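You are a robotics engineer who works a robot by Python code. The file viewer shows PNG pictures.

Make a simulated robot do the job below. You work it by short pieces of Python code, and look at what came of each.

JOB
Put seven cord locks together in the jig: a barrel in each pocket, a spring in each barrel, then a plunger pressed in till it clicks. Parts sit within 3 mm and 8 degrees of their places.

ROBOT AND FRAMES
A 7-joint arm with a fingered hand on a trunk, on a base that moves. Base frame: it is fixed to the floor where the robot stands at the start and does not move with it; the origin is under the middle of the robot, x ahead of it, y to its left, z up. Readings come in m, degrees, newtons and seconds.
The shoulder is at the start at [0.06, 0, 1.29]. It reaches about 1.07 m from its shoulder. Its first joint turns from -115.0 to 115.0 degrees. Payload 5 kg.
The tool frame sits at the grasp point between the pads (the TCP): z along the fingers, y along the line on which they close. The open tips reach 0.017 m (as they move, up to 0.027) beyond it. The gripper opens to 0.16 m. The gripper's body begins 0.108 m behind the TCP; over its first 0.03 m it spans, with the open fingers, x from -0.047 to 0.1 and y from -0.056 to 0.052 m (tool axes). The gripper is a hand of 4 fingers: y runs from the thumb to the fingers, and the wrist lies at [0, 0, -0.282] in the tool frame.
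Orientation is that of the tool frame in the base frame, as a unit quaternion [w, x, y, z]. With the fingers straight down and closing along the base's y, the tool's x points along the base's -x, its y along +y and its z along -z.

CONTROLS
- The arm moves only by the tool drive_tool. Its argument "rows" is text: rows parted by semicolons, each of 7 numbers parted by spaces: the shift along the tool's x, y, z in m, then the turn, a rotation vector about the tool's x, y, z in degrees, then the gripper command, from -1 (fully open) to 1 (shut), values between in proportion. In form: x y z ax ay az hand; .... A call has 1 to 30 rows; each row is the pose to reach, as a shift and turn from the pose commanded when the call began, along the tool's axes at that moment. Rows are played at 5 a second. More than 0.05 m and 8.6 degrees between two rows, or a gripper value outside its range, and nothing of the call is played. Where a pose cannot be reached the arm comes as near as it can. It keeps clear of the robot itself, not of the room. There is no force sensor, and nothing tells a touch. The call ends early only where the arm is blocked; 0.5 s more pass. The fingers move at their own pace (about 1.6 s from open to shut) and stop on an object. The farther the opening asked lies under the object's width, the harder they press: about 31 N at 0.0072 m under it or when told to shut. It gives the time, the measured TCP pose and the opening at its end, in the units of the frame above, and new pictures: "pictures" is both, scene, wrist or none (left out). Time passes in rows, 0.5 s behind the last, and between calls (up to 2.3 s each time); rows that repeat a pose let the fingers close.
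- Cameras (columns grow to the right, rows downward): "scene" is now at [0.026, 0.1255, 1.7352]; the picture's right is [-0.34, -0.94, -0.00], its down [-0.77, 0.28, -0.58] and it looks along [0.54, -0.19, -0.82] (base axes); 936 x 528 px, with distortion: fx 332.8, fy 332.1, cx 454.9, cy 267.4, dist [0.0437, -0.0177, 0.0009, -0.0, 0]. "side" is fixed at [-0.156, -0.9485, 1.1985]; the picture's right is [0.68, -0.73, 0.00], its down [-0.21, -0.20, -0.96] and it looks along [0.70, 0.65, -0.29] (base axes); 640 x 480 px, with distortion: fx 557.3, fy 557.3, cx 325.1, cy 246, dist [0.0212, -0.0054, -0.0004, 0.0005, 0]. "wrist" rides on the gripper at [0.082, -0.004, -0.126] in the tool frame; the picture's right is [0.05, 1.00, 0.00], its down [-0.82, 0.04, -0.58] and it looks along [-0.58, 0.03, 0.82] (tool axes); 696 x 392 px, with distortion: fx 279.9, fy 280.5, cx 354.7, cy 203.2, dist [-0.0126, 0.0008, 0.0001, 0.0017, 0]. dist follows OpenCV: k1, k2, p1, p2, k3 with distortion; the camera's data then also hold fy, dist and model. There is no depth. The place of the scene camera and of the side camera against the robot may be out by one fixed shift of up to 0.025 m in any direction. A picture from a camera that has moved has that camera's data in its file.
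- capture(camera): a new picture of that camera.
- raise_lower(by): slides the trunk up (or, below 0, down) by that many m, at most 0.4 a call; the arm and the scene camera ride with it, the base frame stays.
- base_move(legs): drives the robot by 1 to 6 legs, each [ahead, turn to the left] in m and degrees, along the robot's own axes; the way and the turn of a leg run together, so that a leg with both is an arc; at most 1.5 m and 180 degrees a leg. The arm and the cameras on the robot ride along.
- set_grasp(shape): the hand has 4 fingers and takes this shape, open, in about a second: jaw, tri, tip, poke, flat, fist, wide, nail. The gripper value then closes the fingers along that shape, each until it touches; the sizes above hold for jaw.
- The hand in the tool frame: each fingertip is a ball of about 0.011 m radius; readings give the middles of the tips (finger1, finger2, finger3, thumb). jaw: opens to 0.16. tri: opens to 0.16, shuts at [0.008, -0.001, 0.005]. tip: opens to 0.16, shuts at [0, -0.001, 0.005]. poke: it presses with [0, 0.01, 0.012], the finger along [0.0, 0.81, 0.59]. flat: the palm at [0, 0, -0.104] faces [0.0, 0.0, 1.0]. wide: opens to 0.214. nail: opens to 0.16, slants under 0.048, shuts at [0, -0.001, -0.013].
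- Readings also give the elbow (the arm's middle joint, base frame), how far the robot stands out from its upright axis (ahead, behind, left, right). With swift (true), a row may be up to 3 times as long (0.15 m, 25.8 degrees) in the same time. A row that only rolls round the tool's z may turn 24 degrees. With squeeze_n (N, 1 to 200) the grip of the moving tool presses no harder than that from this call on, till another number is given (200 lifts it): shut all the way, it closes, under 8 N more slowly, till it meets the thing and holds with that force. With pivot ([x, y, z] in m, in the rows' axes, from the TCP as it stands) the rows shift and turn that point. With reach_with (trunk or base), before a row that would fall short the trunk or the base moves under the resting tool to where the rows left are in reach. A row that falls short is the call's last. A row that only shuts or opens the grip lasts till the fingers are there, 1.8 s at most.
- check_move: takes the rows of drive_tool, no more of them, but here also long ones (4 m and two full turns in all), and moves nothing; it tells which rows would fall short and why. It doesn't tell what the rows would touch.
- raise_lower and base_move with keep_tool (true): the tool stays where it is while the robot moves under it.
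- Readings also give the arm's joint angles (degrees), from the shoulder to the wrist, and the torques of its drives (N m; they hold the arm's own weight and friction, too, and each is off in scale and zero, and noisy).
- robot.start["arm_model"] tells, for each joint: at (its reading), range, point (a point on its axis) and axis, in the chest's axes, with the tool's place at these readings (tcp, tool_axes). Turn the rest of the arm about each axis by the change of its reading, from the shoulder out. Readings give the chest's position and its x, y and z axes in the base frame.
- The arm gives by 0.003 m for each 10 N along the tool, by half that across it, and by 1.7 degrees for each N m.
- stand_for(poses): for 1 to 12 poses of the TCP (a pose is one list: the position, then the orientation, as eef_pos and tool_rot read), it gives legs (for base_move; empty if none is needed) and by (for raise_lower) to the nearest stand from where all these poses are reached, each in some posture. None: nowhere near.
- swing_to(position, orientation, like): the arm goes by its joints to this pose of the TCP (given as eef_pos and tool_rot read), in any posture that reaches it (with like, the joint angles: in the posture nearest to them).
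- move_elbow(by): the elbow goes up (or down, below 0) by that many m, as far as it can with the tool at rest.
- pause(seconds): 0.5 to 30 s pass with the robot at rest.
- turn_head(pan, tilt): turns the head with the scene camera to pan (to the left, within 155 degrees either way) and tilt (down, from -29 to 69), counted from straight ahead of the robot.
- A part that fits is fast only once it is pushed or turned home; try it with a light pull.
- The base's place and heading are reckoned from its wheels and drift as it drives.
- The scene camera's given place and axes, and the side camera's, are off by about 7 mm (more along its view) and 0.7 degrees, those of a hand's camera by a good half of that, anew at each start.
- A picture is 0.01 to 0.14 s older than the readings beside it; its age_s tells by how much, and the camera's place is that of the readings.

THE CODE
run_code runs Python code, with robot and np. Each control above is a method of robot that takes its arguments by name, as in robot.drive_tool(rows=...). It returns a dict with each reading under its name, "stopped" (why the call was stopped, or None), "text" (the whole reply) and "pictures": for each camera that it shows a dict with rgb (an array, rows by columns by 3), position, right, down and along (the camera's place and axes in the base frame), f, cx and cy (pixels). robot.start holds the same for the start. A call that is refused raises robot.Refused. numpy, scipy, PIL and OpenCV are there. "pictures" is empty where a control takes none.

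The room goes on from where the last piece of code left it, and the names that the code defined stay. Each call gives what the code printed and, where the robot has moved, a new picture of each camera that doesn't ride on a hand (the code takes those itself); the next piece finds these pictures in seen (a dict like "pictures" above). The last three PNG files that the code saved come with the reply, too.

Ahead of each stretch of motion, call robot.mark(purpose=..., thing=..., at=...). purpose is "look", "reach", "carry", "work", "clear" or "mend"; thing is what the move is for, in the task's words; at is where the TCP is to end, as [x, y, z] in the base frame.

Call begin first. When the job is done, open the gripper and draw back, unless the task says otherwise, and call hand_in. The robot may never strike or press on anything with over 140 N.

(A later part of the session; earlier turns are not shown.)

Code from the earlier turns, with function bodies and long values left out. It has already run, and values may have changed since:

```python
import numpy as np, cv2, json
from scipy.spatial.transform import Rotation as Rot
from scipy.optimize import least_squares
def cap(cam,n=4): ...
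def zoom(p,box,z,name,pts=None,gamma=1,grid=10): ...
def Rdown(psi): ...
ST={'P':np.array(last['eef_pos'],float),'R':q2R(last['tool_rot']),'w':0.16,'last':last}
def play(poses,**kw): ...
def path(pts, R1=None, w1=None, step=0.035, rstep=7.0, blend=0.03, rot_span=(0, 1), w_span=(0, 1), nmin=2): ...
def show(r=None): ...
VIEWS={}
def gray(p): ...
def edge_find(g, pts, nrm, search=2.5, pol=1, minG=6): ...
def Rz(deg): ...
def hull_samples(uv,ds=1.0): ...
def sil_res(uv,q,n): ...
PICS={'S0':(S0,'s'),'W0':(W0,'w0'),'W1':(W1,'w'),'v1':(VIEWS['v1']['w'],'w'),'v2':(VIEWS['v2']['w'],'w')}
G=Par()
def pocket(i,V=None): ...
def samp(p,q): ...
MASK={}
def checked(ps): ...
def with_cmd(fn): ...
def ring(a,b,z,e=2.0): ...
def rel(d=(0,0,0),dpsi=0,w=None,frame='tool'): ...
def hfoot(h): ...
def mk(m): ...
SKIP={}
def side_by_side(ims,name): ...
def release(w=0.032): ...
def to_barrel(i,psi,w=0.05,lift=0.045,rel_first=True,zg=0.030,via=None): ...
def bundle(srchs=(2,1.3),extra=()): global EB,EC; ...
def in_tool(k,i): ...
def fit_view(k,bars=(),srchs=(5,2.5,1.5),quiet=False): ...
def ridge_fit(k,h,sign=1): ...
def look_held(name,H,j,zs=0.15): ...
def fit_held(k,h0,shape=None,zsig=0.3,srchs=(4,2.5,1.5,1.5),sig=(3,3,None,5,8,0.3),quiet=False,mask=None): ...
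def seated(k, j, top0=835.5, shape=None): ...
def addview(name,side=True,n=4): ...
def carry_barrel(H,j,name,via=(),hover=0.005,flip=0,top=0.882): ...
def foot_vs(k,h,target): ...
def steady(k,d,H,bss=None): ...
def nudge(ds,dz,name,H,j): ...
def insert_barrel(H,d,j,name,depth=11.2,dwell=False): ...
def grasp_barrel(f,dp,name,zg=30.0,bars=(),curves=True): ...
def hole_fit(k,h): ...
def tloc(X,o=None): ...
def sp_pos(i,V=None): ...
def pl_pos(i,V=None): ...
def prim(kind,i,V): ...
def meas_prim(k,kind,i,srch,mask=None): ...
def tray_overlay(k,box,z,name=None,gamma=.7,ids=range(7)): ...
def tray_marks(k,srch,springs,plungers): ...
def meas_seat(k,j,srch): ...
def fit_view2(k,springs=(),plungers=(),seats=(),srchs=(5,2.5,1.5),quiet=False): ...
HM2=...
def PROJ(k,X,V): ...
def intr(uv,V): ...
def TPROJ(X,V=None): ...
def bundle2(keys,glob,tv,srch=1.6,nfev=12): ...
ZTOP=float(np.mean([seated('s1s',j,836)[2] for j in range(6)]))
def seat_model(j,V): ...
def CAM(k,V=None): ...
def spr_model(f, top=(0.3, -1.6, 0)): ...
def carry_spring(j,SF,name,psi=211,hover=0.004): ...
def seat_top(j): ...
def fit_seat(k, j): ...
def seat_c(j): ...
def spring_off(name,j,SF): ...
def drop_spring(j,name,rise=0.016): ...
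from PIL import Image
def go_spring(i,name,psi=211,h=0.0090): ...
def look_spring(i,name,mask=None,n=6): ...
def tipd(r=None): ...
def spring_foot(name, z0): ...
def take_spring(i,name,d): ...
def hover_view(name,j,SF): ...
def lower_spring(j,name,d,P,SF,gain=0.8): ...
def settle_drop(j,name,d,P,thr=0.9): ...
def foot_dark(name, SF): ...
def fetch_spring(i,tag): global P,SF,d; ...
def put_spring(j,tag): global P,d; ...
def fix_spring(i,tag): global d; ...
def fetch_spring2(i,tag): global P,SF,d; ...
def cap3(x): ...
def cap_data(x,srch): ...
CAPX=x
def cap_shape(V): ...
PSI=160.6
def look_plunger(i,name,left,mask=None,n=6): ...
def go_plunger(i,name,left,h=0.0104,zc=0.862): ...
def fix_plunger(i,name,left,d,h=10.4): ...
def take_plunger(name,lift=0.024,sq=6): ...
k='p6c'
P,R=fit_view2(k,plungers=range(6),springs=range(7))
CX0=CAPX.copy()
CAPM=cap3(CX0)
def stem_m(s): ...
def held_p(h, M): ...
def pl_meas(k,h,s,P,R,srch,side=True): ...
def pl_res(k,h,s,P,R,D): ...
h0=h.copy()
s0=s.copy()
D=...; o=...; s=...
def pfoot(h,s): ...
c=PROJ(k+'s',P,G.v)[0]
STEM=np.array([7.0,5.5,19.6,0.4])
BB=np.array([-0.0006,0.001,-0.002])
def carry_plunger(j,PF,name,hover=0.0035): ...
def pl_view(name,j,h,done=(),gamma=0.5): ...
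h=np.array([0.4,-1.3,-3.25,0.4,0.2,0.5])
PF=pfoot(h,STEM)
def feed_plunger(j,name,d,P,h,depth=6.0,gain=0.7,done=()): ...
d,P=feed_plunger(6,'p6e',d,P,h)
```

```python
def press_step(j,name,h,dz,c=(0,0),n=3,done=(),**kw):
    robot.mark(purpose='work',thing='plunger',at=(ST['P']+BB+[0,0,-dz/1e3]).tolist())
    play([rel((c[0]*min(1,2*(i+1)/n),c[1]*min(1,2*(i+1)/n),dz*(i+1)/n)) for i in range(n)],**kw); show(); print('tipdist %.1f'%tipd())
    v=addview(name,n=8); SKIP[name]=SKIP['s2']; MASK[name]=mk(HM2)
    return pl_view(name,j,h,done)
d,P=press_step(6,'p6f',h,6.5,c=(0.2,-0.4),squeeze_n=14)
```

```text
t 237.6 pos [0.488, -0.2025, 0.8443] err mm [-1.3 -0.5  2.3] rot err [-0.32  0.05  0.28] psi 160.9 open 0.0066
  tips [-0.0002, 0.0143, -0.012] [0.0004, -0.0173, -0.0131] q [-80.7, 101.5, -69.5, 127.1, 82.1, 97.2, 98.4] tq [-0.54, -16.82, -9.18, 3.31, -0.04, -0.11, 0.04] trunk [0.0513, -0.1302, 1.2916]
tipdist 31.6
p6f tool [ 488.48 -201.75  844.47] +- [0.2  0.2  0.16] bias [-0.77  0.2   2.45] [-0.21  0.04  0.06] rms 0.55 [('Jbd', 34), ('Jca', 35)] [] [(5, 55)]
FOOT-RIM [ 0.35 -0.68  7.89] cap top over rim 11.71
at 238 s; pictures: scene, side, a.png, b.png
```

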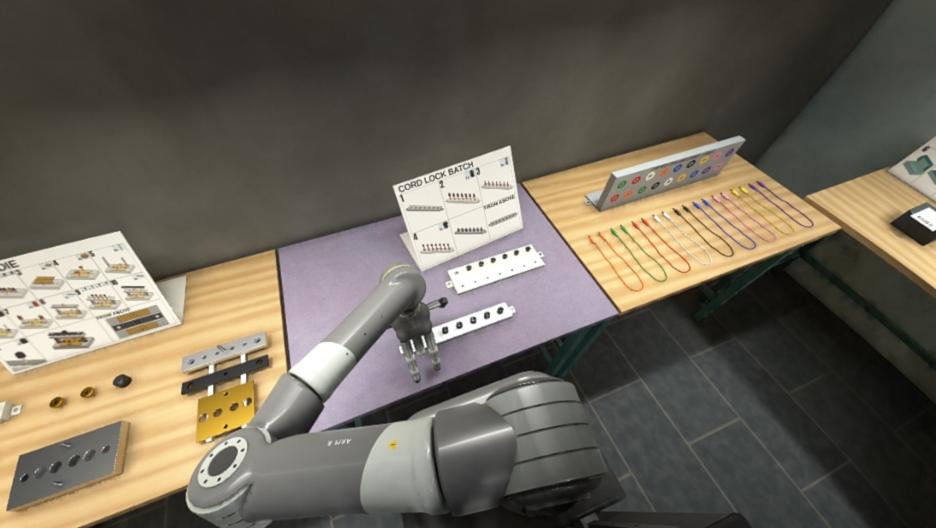

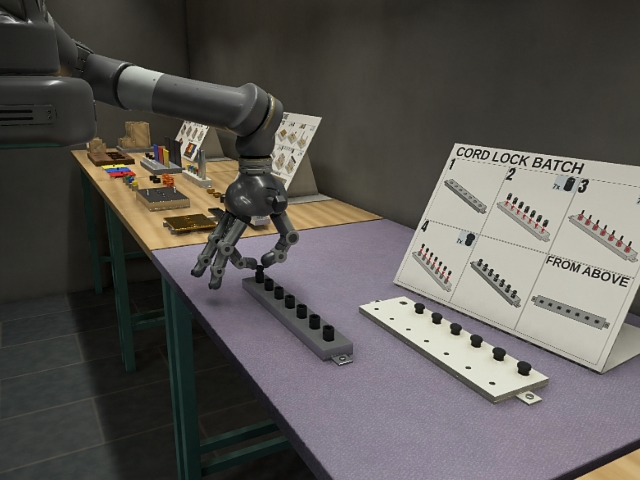

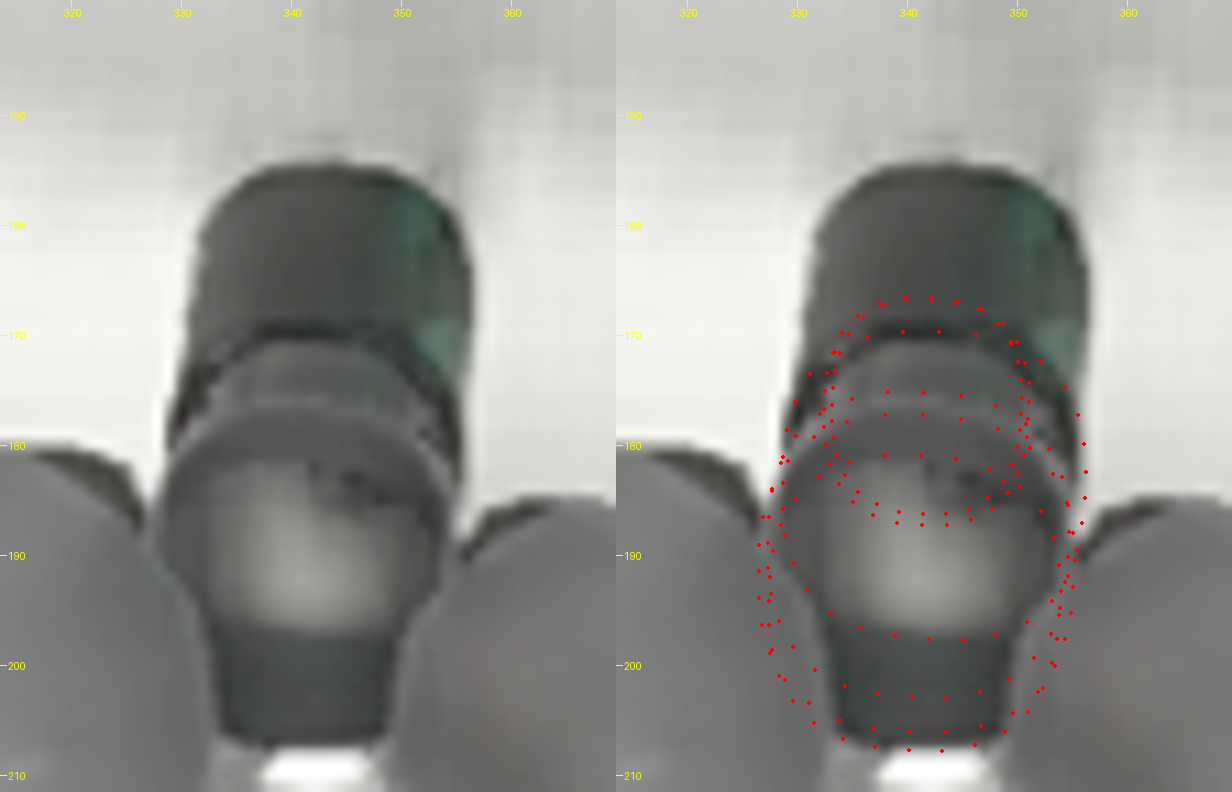

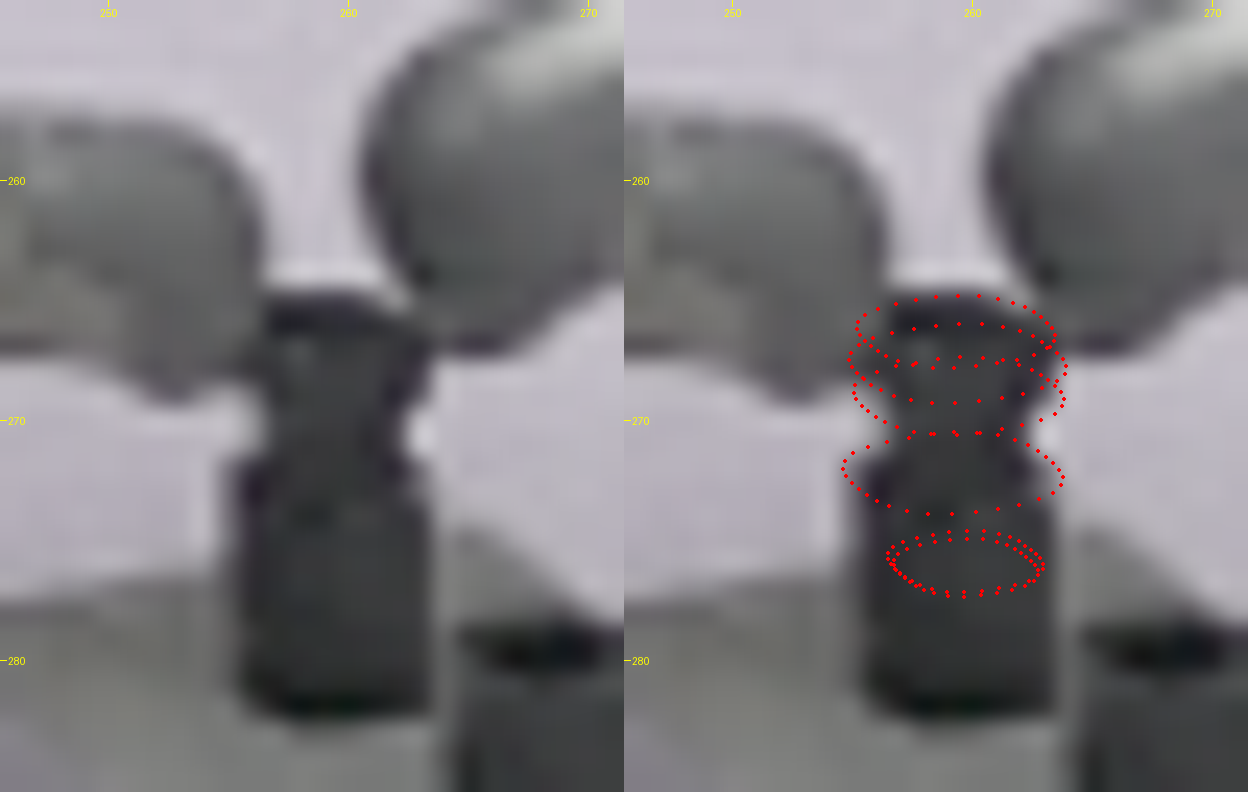

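```python
d,P=press_step(6,'p6g',h,5.0,c=(-0.1,0.4))
```

```text
t 238.6 pos [0.4884, -0.2015, 0.8433] err mm [-0.5  0.2  6.3] rot err [-0.41 -0.01  0.18] psi 160.8 open 0.0093
  tips [-0.0001, 0.0137, -0.0132] [-0.0006, -0.0177, -0.014] q [-80.7, 101.7, -69.3, 127.1, 82.5, 97.0, 98.5] tq [-0.75, -14.44, -6.04, 1.83, -0.11, -0.11, 0.03] trunk [0.0509, -0.1302, 1.2915]
tipdist 31.4
p6g tool [ 488.37 -201.88  842.74] +- [0.2  0.2  0.16] bias [-0.53 -0.15  5.73] [-0.33 -0.12  0.08] rms 0.57 [('Jbd', 34), ('Jca', 35)] [] [(5, 54)]
FOOT-RIM [ 0.51 -0.64  9.61] cap top over rim 9.98
at 239 s; pictures: scene, side, a.png, b.png
```

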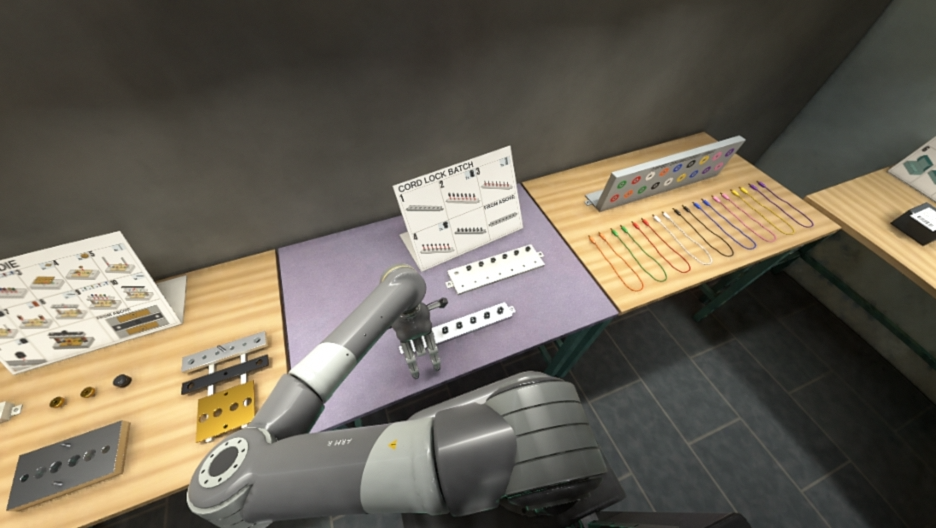

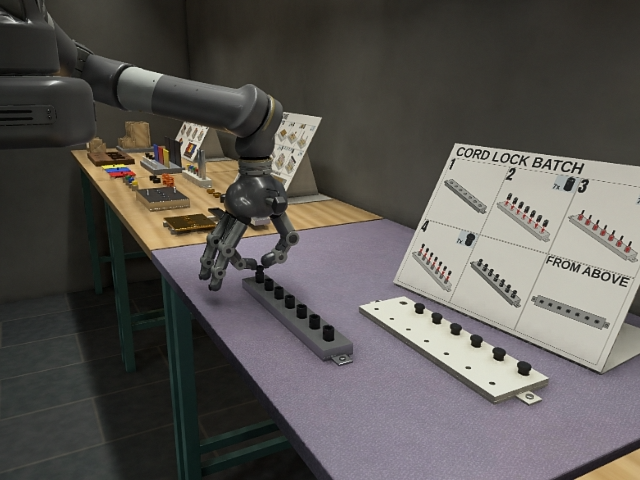

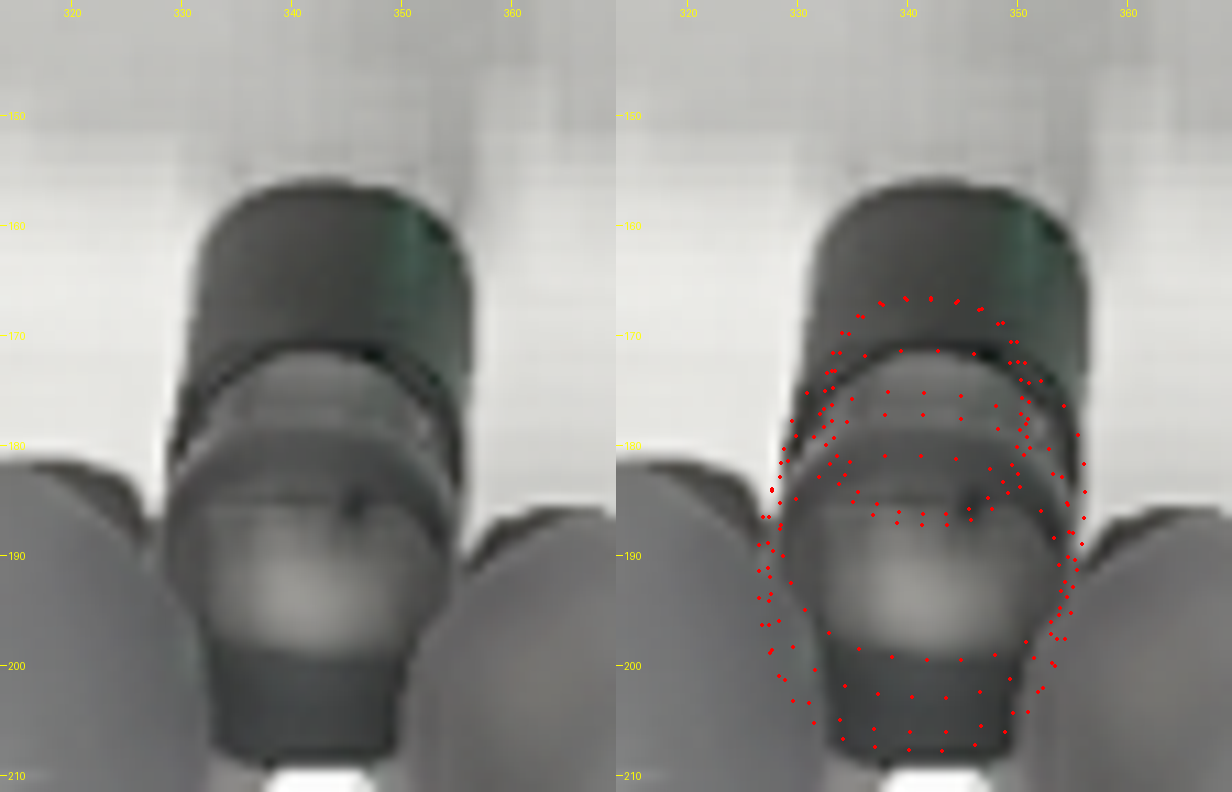

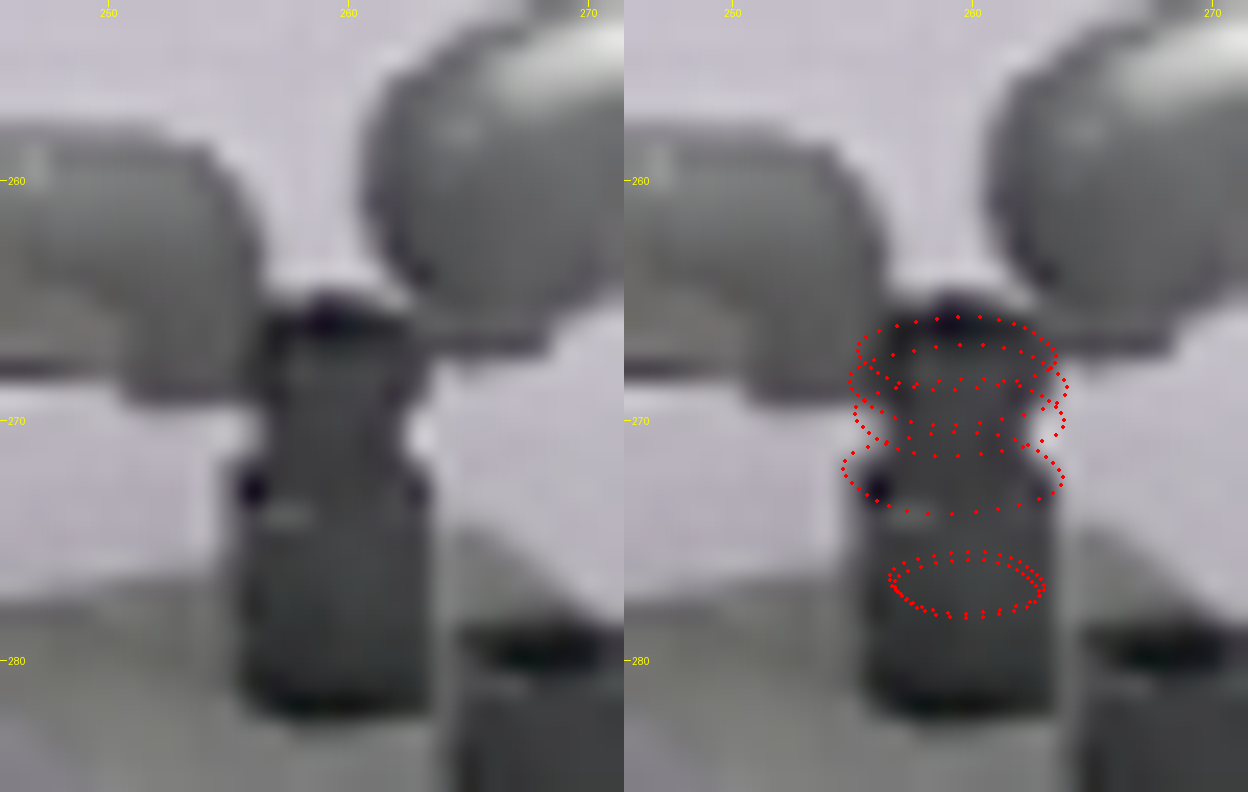

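```python
f0=np.array([.690,-.369,.8005]); f1=np.array([.604,-.780,.8005]); ue=(f1-f0)/np.linalg.norm(f1-f0); back=np.array([-ue[1],ue[0],0]); ve=back*0.59+[0,0,1]; ve/=np.linalg.norm(ve); nrm=np.cross(ue,ve)
print(back)
def on_card(k,q):
    o=least_squares(lambda x:PROJ(k,f0+ue*x[0]+ve*x[1],G.v)[0]-q,[0.2,0.1]); return o.x
a=on_card('p6gs',np.array([495,280.])); print(a); X5=f0+ue*a[0]+ve*a[1]
for k,(p,kind) in PICS.items():
    if kind=='s': continue
    c=CAM(k); dd=X5-c['position']
    if dd@c['along']<0.3*np.linalg.norm(dd): continue
    q=PROJ(k,X5,G.v)[0]
    if -60<q[0]<750 and -40<q[1]<430: print(k,q.round(),np.linalg.norm(dd).round(3))
import cv2
def rectify(k,rgb,u0,u1,v0,v1,res=0.00015):
    U,V_=np.meshgrid(np.arange(u0,u1,res),np.arange(v1,v0,-res)); q=PROJ(k,f0+U.reshape(-1,1)*ue+V_.reshape(-1,1)*ve,G.v).astype(np.float32)
    return cv2.remap(np.float32(rgb),q[:,0].reshape(U.shape),q[:,1].reshape(U.shape),cv2.INTER_CUBIC)
s=cap('side',24)
Image.fromarray(np.uint8(np.clip(rectify('p6gs',s['rgb'],0.0,0.29,0.01,0.15,0.0002),0,255))).save('a.png')
```

```text
[ 0.9788 -0.2048  0.    ]
[0.2058 0.0728]
W0 [287. 349.] 0.687
W1 [456. 367.] 0.778
v1 [  2. 220.] 0.508
v2 [157. 382.] 0.485
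h15 [631. 410.] 0.465
h16 [630. 412.] 0.463
h17 [637. 424.] 0.46
at 239 s; pictures: a.png
```

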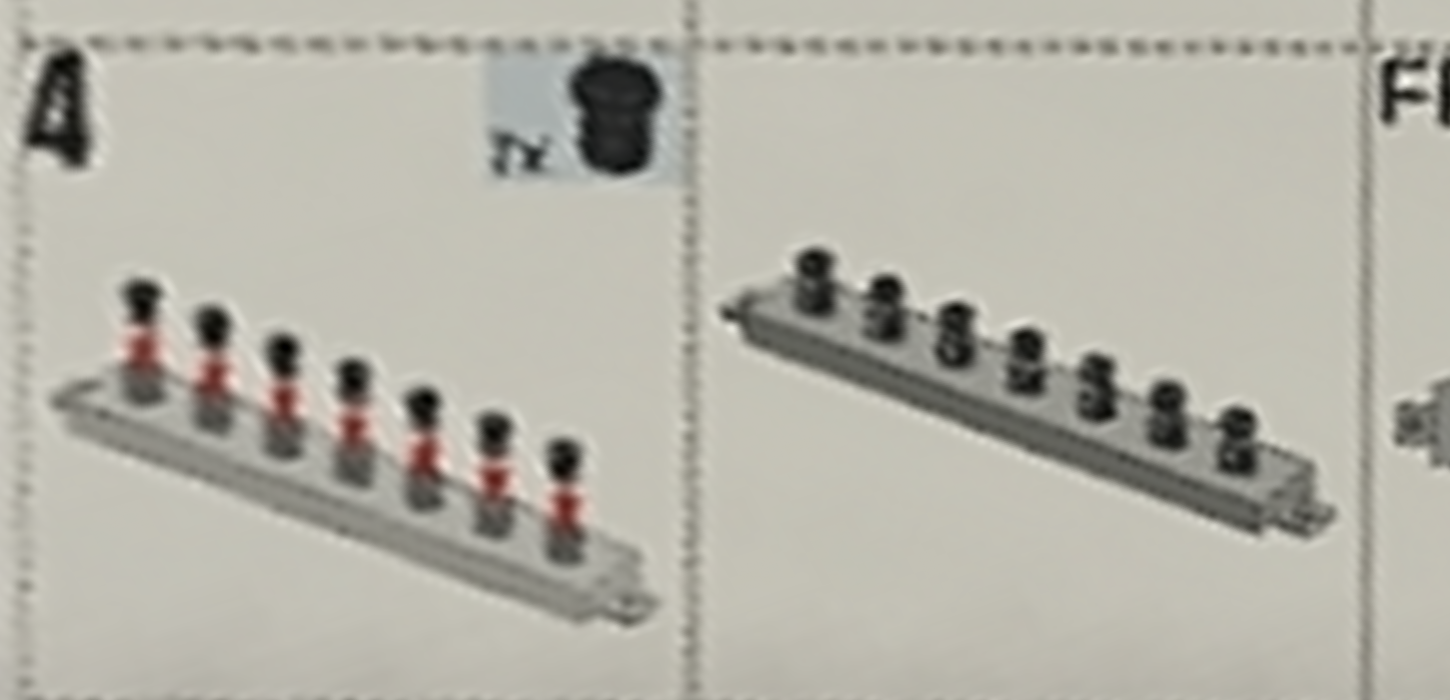

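```python
d,P=press_step(6,'p6h',h,-13.0,c=(-0.2,0.2),n=4,squeeze_n=5)
```

```text
t 240.3 pos [0.488, -0.1999, 0.8489] err mm [-0.8  1.6 -1.1] rot err [-0.13  0.19  0.28] psi 160.9 open 0.0064
  tips [-0.0002, 0.0126, -0.0111] [-0.0006, -0.0177, -0.014] q [-81.1, 101.1, -70.0, 127.7, 81.2, 97.7, 98.2] tq [-0.79, -19.16, -12.38, 4.76, -0.16, -0.09, 0.02] trunk [0.0517, -0.131, 1.2906]
tipdist 30.3
p6h tool [ 487.3  -199.84  848.1 ] +- [0.21 0.2  0.16] bias [-1.48  1.64 -1.92] [-0.15  0.25  0.1 ] rms 0.52 [('Jbd', 34), ('Jca', 34)] [] [(5, 53)]
FOOT-RIM [-1.05  1.11  4.27] cap top over rim 15.34
at 240 s; pictures: scene, side, a.png, b.png
```

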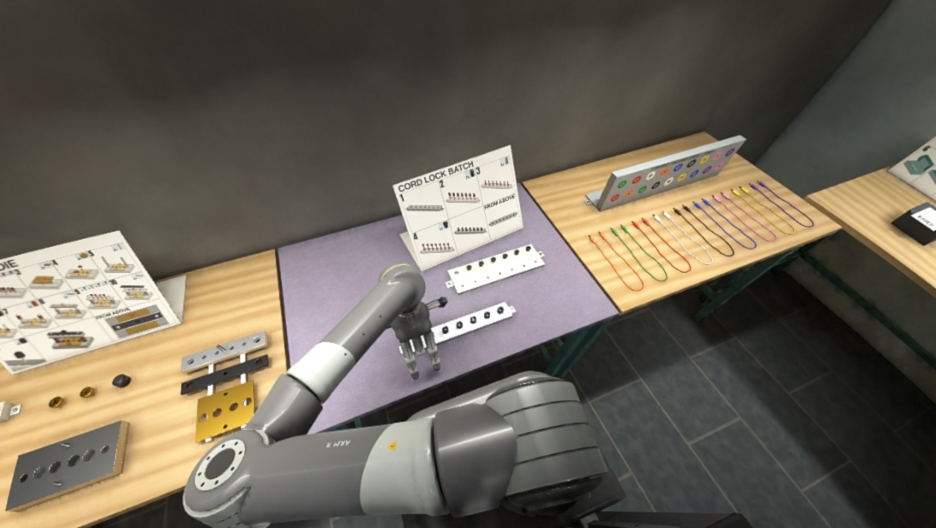

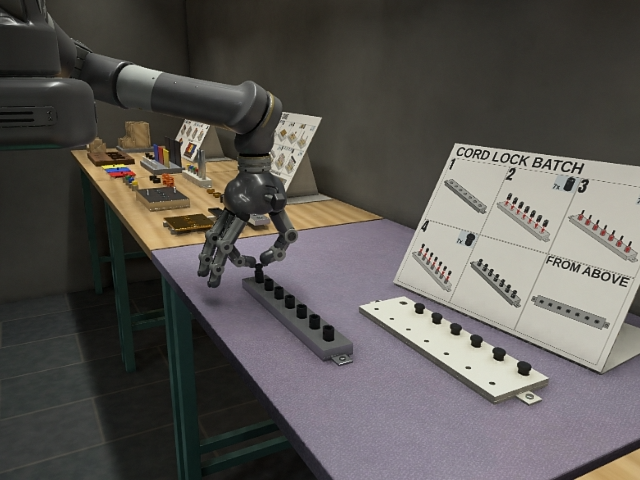

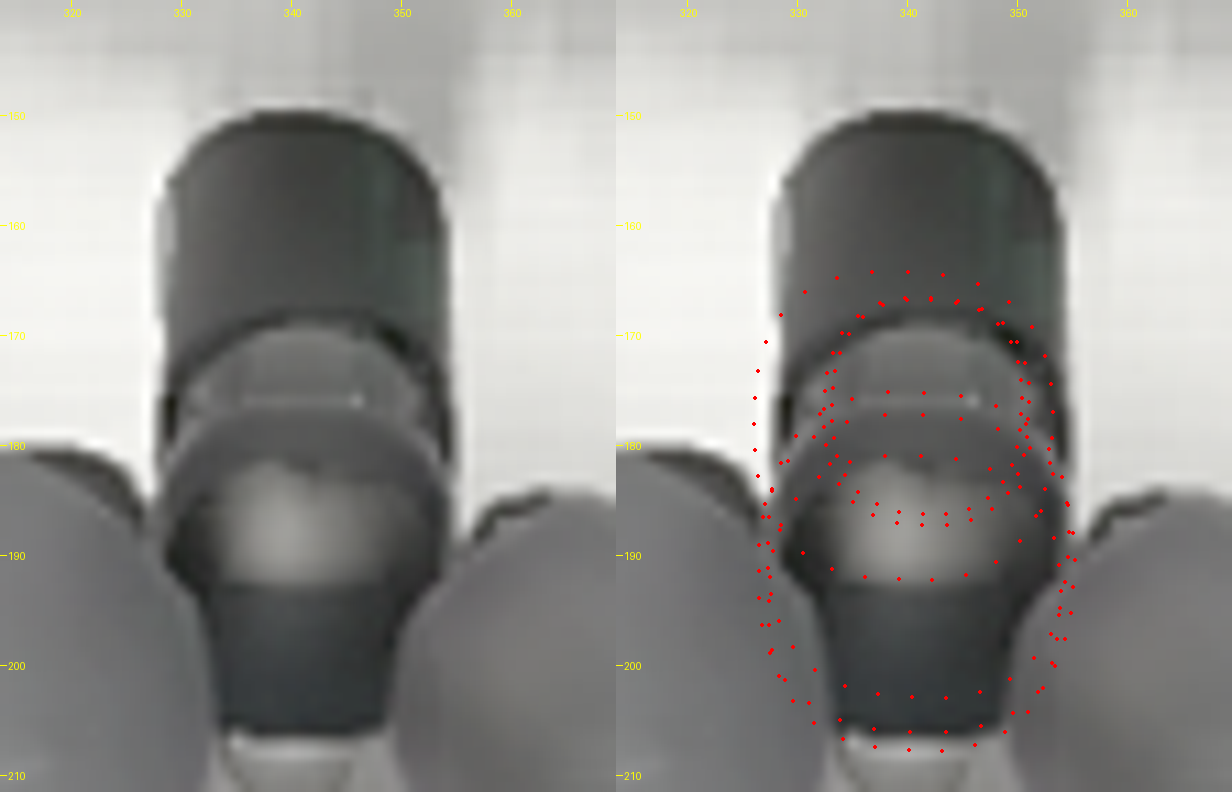

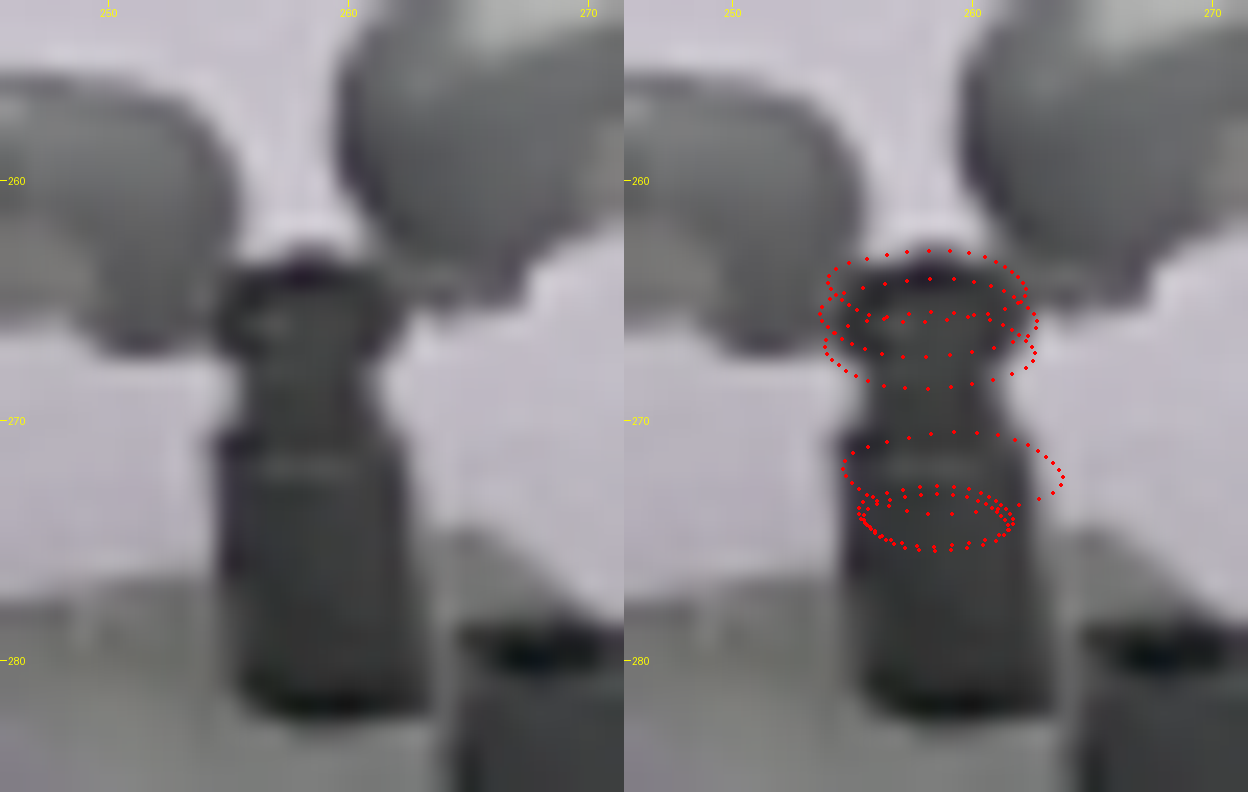

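```python
def seat_release(j,name,d,P,zseat,rise=0.02,done=()):
    c=(-d[0]*0.7,-d[1]*0.7); dz=P[2]*1e3-zseat+1.0
    robot.mark(purpose='work',thing='plunger',at=np.r_[P[:2],zseat/1e3].tolist())
    play([rel((*c,dz/2)),rel((*c,dz))]); show()
    v=addview(name+'0',n=4)
    robot.mark(purpose='clear',thing='plunger',at=(ST['P']+[0,0,rise]).tolist())
    play(with_cmd([lambda:release(0.020),lambda:path([ST['P']+[0,0,rise]],step=0.01)])); show()
    v=addview(name,n=10); SKIP[name]=SKIP['s2']; MASK[name]=mk(HM2)
    return lock_view(name,j,done)
def lock_fit(name,j,wrist=True,H0=11.8):
    # cap of the finished lock: offset (x,y along tool axes at PSI) and height over the nominal rim, from side (+wrist) outlines
    Rj=Rz(G.v['jig'][2]-90); x=np.array([0,0,H0]); M=lambda x:np.r_[pocket(j)[:2],ZTOP/1e3]+np.r_[(Rdown(PSI)@np.r_[x[:2],0])[:2],x[2]]/1e3+CAPM@Rj.T
    for srch in(2.5,1.5,1.2):
        pts,n=hull_samples(PROJ(name+'s',M(x),G.v),0.4); q,ok,_=edge_find(gray(PICS[name+'s'][0]),pts,n,srch,1,5); ok&=n[:,1]<0.1; D=[(name+'s',q[ok],n[ok],.17)]
        if wrist:
            pts,n=hull_samples(PROJ(name,M(x),G.v),0.8); q,ok,_=edge_find(gray(PICS[name][0]),pts,n,srch,1,6); ok&=(n[:,1]>-0.1)&(samp(PICS[name][0],q+2*n).mean(1)>70); D.append((name,q[ok],n[ok],.2))
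        o=least_squares(lambda x:np.r_[np.concatenate([(sil_res(PROJ(k,M(x),G.v),q,n)-b)/.35 for k,q,n,b in D if len(q)]),x[:2]/(2 if wrist else .5)],x,loss='soft_l1'); x=o.x
    return x,M(x),[len(e[1]) for e in D]
def lock_view(name,j,done=()):
    P,R=fit_view2(name,seats=[i for i in range(7) if i!=j and i not in done],quiet=True); v=VIEWS[name]
    x,M,ns=lock_fit(name,j); print('lock',j,'cap offset',x[:2].round(2),'cap top over rim %.2f'%x[2],ns)
    c=PROJ(name,seat_c(j),G.v)[0]; box=(c[0]-24,c[1]-32,c[0]+24,c[1]+32); c=PROJ(name+'s',seat_c(j),G.v)[0]; sb=(c[0]-12,c[1]-16,c[0]+12,c[1]+16)
    pts=np.r_[M[::3],seat_model(j,G.v)[::3]]
    side_by_side([zoom(v['w'],box,8,None,gamma=.5),zoom(v['w'],box,8,None,gamma=.5,pts=PROJ(name,pts,G.v)),zoom(v['s'],sb,16,None,gamma=.5),zoom(v['s'],sb,16,None,gamma=.5,pts=PROJ(name+'s',pts,G.v))],'a.png')
    return x
LK={}; LK[6]=seat_release(6,'p6i',d,P,844.5)
```

```text
t 241.0 pos [0.4875, -0.2012, 0.8445] err mm [-1.8  1.2 -0.9] rot err [-0.16  0.03  0.28] psi 160.9 open 0.0069
  tips [0.0003, 0.0138, -0.0127] [-0.0006, -0.0177, -0.014] q [-80.8, 101.4, -69.7, 127.3, 81.7, 97.5, 98.3] tq [-1.01, -17.6, -10.77, 3.98, -0.06, -0.08, 0.02] trunk [0.0512, -0.1309, 1.2908]
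t 243.2 pos [0.4864, -0.2011, 0.8628] err mm [-2.9  1.3 -2.6] rot err [-0.13  0.19  0.28] psi 160.9 open 0.0208
  tips [0.0, 0.0202, -0.0124] [-0.0005, -0.0231, -0.0148] q [-80.6, 99.3, -71.4, 128.5, 79.0, 97.8, 97.5] tq [-0.73, -18.97, -12.0, 4.23, -0.2, -0.08, 0.12] trunk [0.0516, -0.131, 1.2907]
lock 6 cap offset [ 1.06 -0.45] cap top over rim 13.02 [34, 65]
at 243 s; pictures: scene, side, a.png
```

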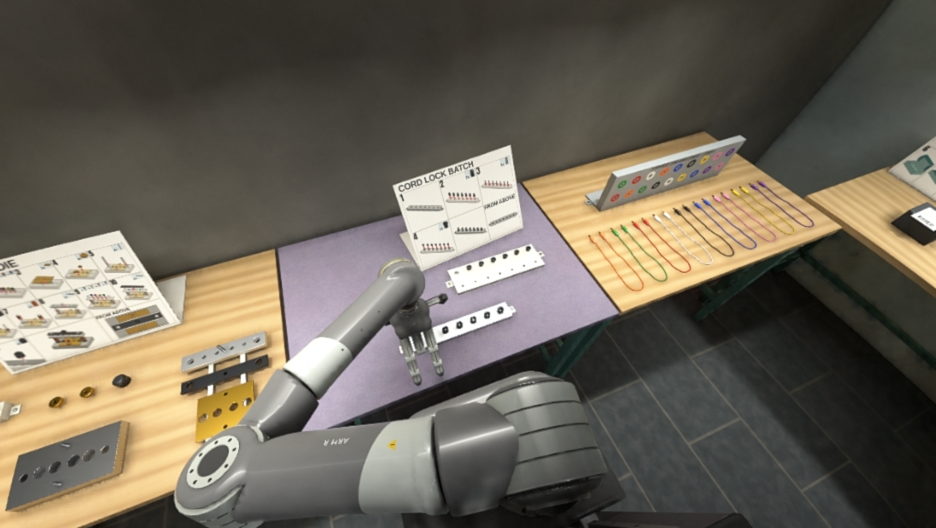

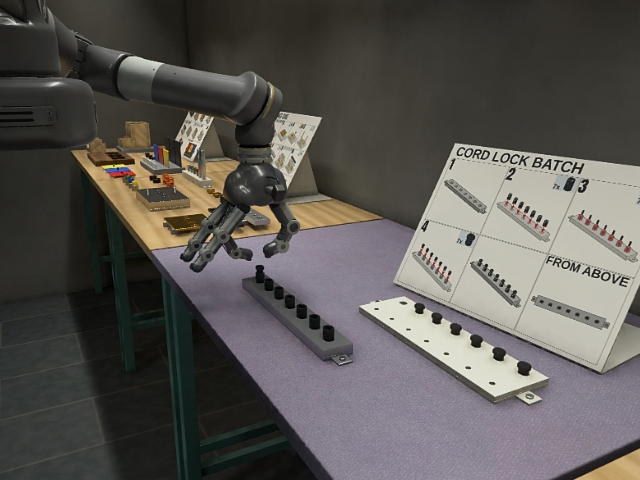

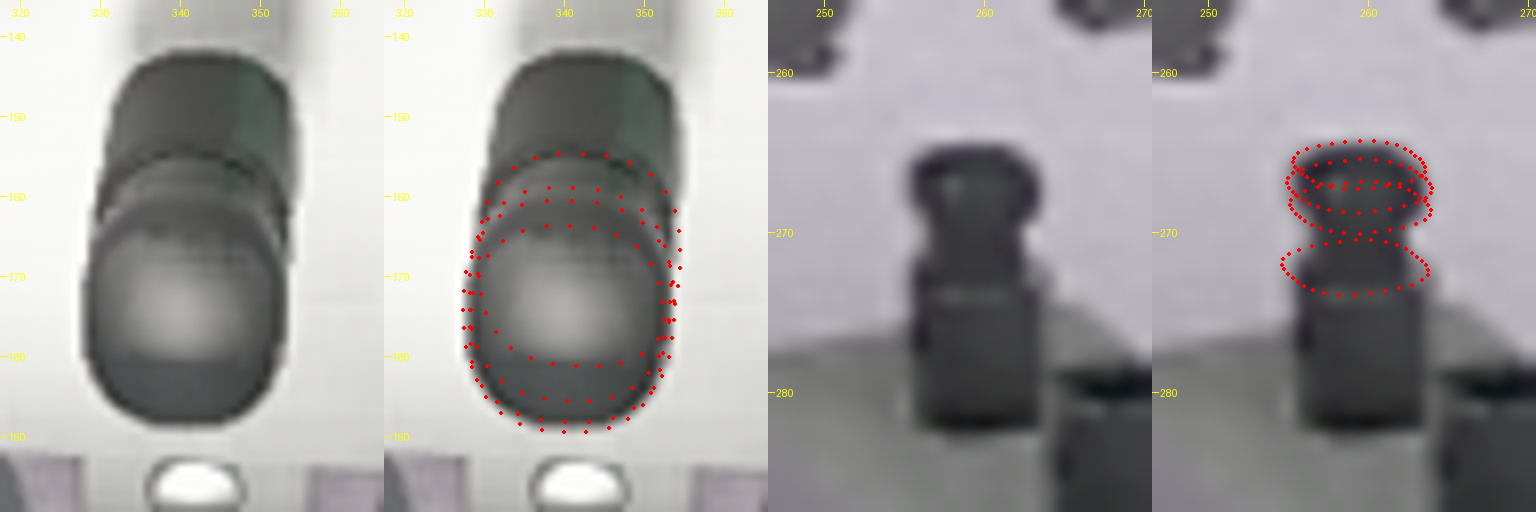

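```python
BP=np.array([-0.0005,0.0013,-0.0020])
d=go_plunger(5,'p5a',range(6),h=0.0106,zc=0.866)
```

```text
rows 17
t 246.8 pos [0.5826, -0.4944, 0.8239] err mm [-0.9  1.3 -0.8] rot err [-0.13  0.19  0.28] psi 160.9 open 0.0208
  tips [0.0, 0.0202, -0.0124] [-0.0005, -0.0231, -0.0148] q [-32.0, 105.0, -80.1, 88.5, 75.8, 95.7, 90.1] tq [-1.15, -27.42, -13.62, 4.07, -0.12, -0.16, 0.06] trunk [0.0516, -0.1311, 1.2906]
p5a tool [ 583.47 -493.47  824.29] +- [0.09 0.12 0.06] bias [-0.06  2.27 -0.41] [-0.11  0.26  0.09] rms 0.42 [('Jbd', 7), ('Tbd', 37), ('Tdc', 19), ('Tca', 42)] [('sh3', 7), ('sh4', 22), ('pc4', 68)] []
own offset [-0.02 -0.03  0.01] 72 plunger in tool [ 1.05 -1.84 12.19]
at 247 s; pictures: scene, side, a.png, c.png
```

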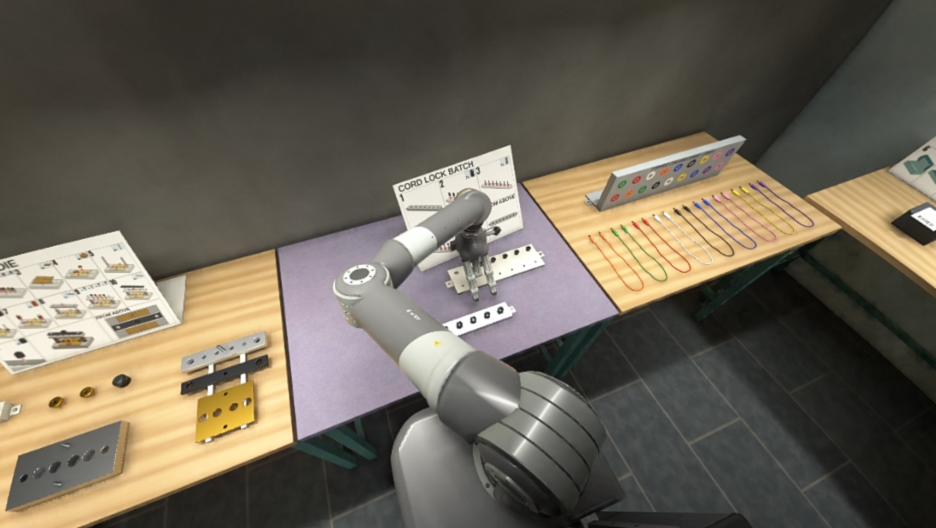

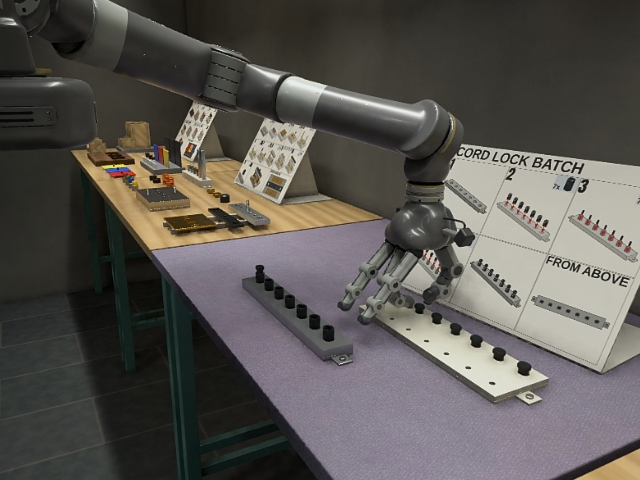

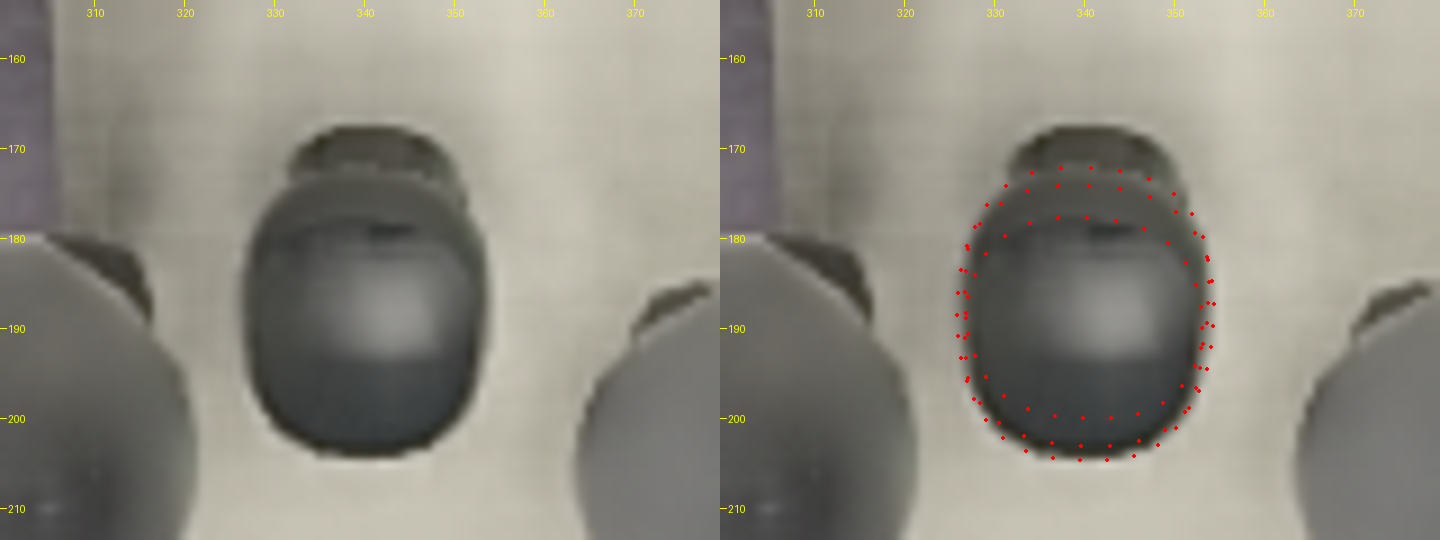

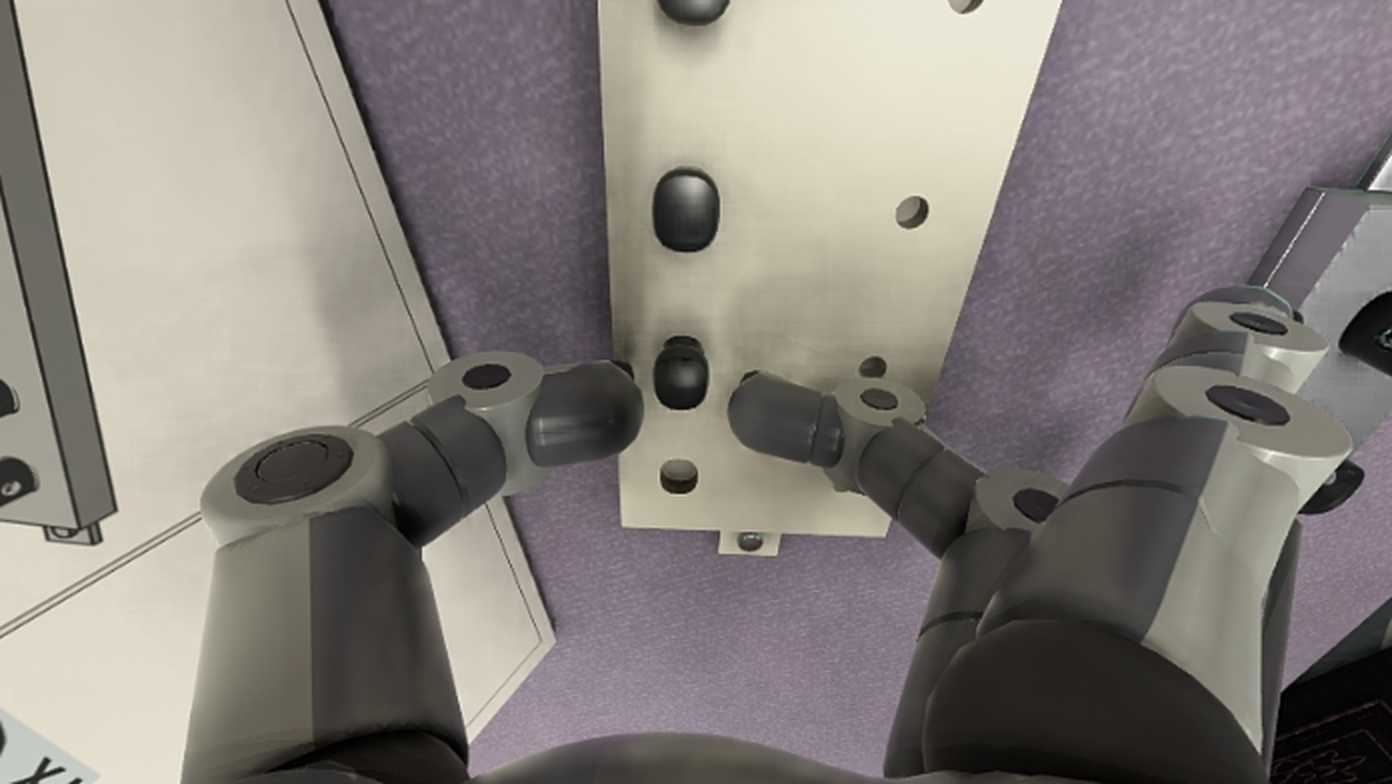

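```python
def held_fit(k,d,left):
    P,R=fit_view2(k,plungers=left,springs=range(7),quiet=True)
    h0=np.array([d[0]+0.2,-1.4,d[2]-CAPX[6],0,0,0]); h=h0.copy()
    for srch in(2.0,1.5,1.2):
        D=pl_meas(k,h,STEM,P,R,srch); D=[(t,q[(abs(n[:,0])>0.7)|(t!='ws')],n[(abs(n[:,0])>0.7)|(t!='ws')]) for t,q,n in D]
        o=least_squares(lambda x:np.r_[pl_res(k,x,STEM,P,R,D),(x-h0)/[.7,.7,.25,2,2,2]],h,loss='soft_l1'); h=o.x
    print('held',h.round(2),'foot',(pfoot(h,STEM)*1e3).round(2),[(t,len(q)) for t,q,n in D],'rms %.2f'%np.sqrt(np.mean(o.fun**2)))
    c=PROJ(k+'s',P,G.v)[0]; M=held_p(h,np.r_[CAPM[::3],stem_m(STEM)[96::3]])
    side_by_side([zoom(VIEWS[k]['w'],(316,155,366,212),11,None,gamma=0.6,pts=TPROJ(M)),zoom(VIEWS[k]['s'],(c[0]-12,c[1]-9,c[0]+12,c[1]+15),26,None,gamma=0.6,pts=PROJ(k+'s',M@R.T+P,G.v))],'a.png')
    Image.fromarray(np.uint8(VIEWS[k]['w']['rgb'])).resize((1392,784),Image.LANCZOS).save('c.png')
    return h
def good(d): return abs(d[0])<1.2 and abs(d[1]+1.8)<1.0 and 9.6<d[2]<11.0
d=fix_plunger(5,'p5b',range(6),d,h=10.3)
if good(d) and take_plunger('p5c'): h=held_fit('p5c',d,range(5))
```

```text
t 247.3 pos [0.5833, -0.4941, 0.822] err mm [ 0.1  2.5 -0.8] rot err [-0.13  0.19  0.28] psi 160.9 open 0.0208
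  tips [0.0, 0.0202, -0.0124] [-0.0005, -0.0231, -0.0148] q [-31.8, 105.1, -80.0, 88.4, 76.0, 95.5, 90.2] tq [-1.0, -27.49, -13.6, 3.43, -0.14, -0.11, -0.02] trunk [0.0516, -0.1312, 1.2906]
p5b tool [ 583.06 -494.2   821.96] +- [0.09 0.11 0.06] bias [-0.13  2.38 -0.84] [-0.1   0.25  0.09] rms 0.36 [('Jbd', 7), ('Tbd', 36), ('Tdc', 21), ('Tca', 43)] [('sh3', 9), ('sh4', 21), ('pc4', 68)] []
own offset [ 0.   -0.09 -0.01] 73 plunger in tool [ 0.3  -2.01  9.86]
tipdist 30.8 0.0072 [[0.0305, 0.1117, -0.0051], [0.0, 0.0119, -0.0121], [-0.0296, 0.1119, -0.0053], [0.0001, -0.0189, -0.0142]]
t 250.2 pos [0.5827, -0.4956, 0.8449] err mm [-0.5  1.  -1.9] rot err [-0.13  0.19  0.28] psi 160.9 open 0.0065
  tips [0.0, 0.0119, -0.0121] [0.0001, -0.0189, -0.0142] q [-32.2, 103.2, -81.1, 90.0, 73.5, 97.4, 88.7] tq [-0.83, -28.38, -13.73, 2.86, -0.3, -0.04, 0.14] trunk [0.051, -0.1313, 1.2893]
tipdist 30.8
held [ 0.08 -1.17 -2.78  2.72 -0.66  0.55] foot [-0.14 -2.1  16.8 ] [('ws', 19), ('wc', 49), ('ss', 42)] rms 0.51
at 250 s; pictures: scene, side, a.png, c.png
```

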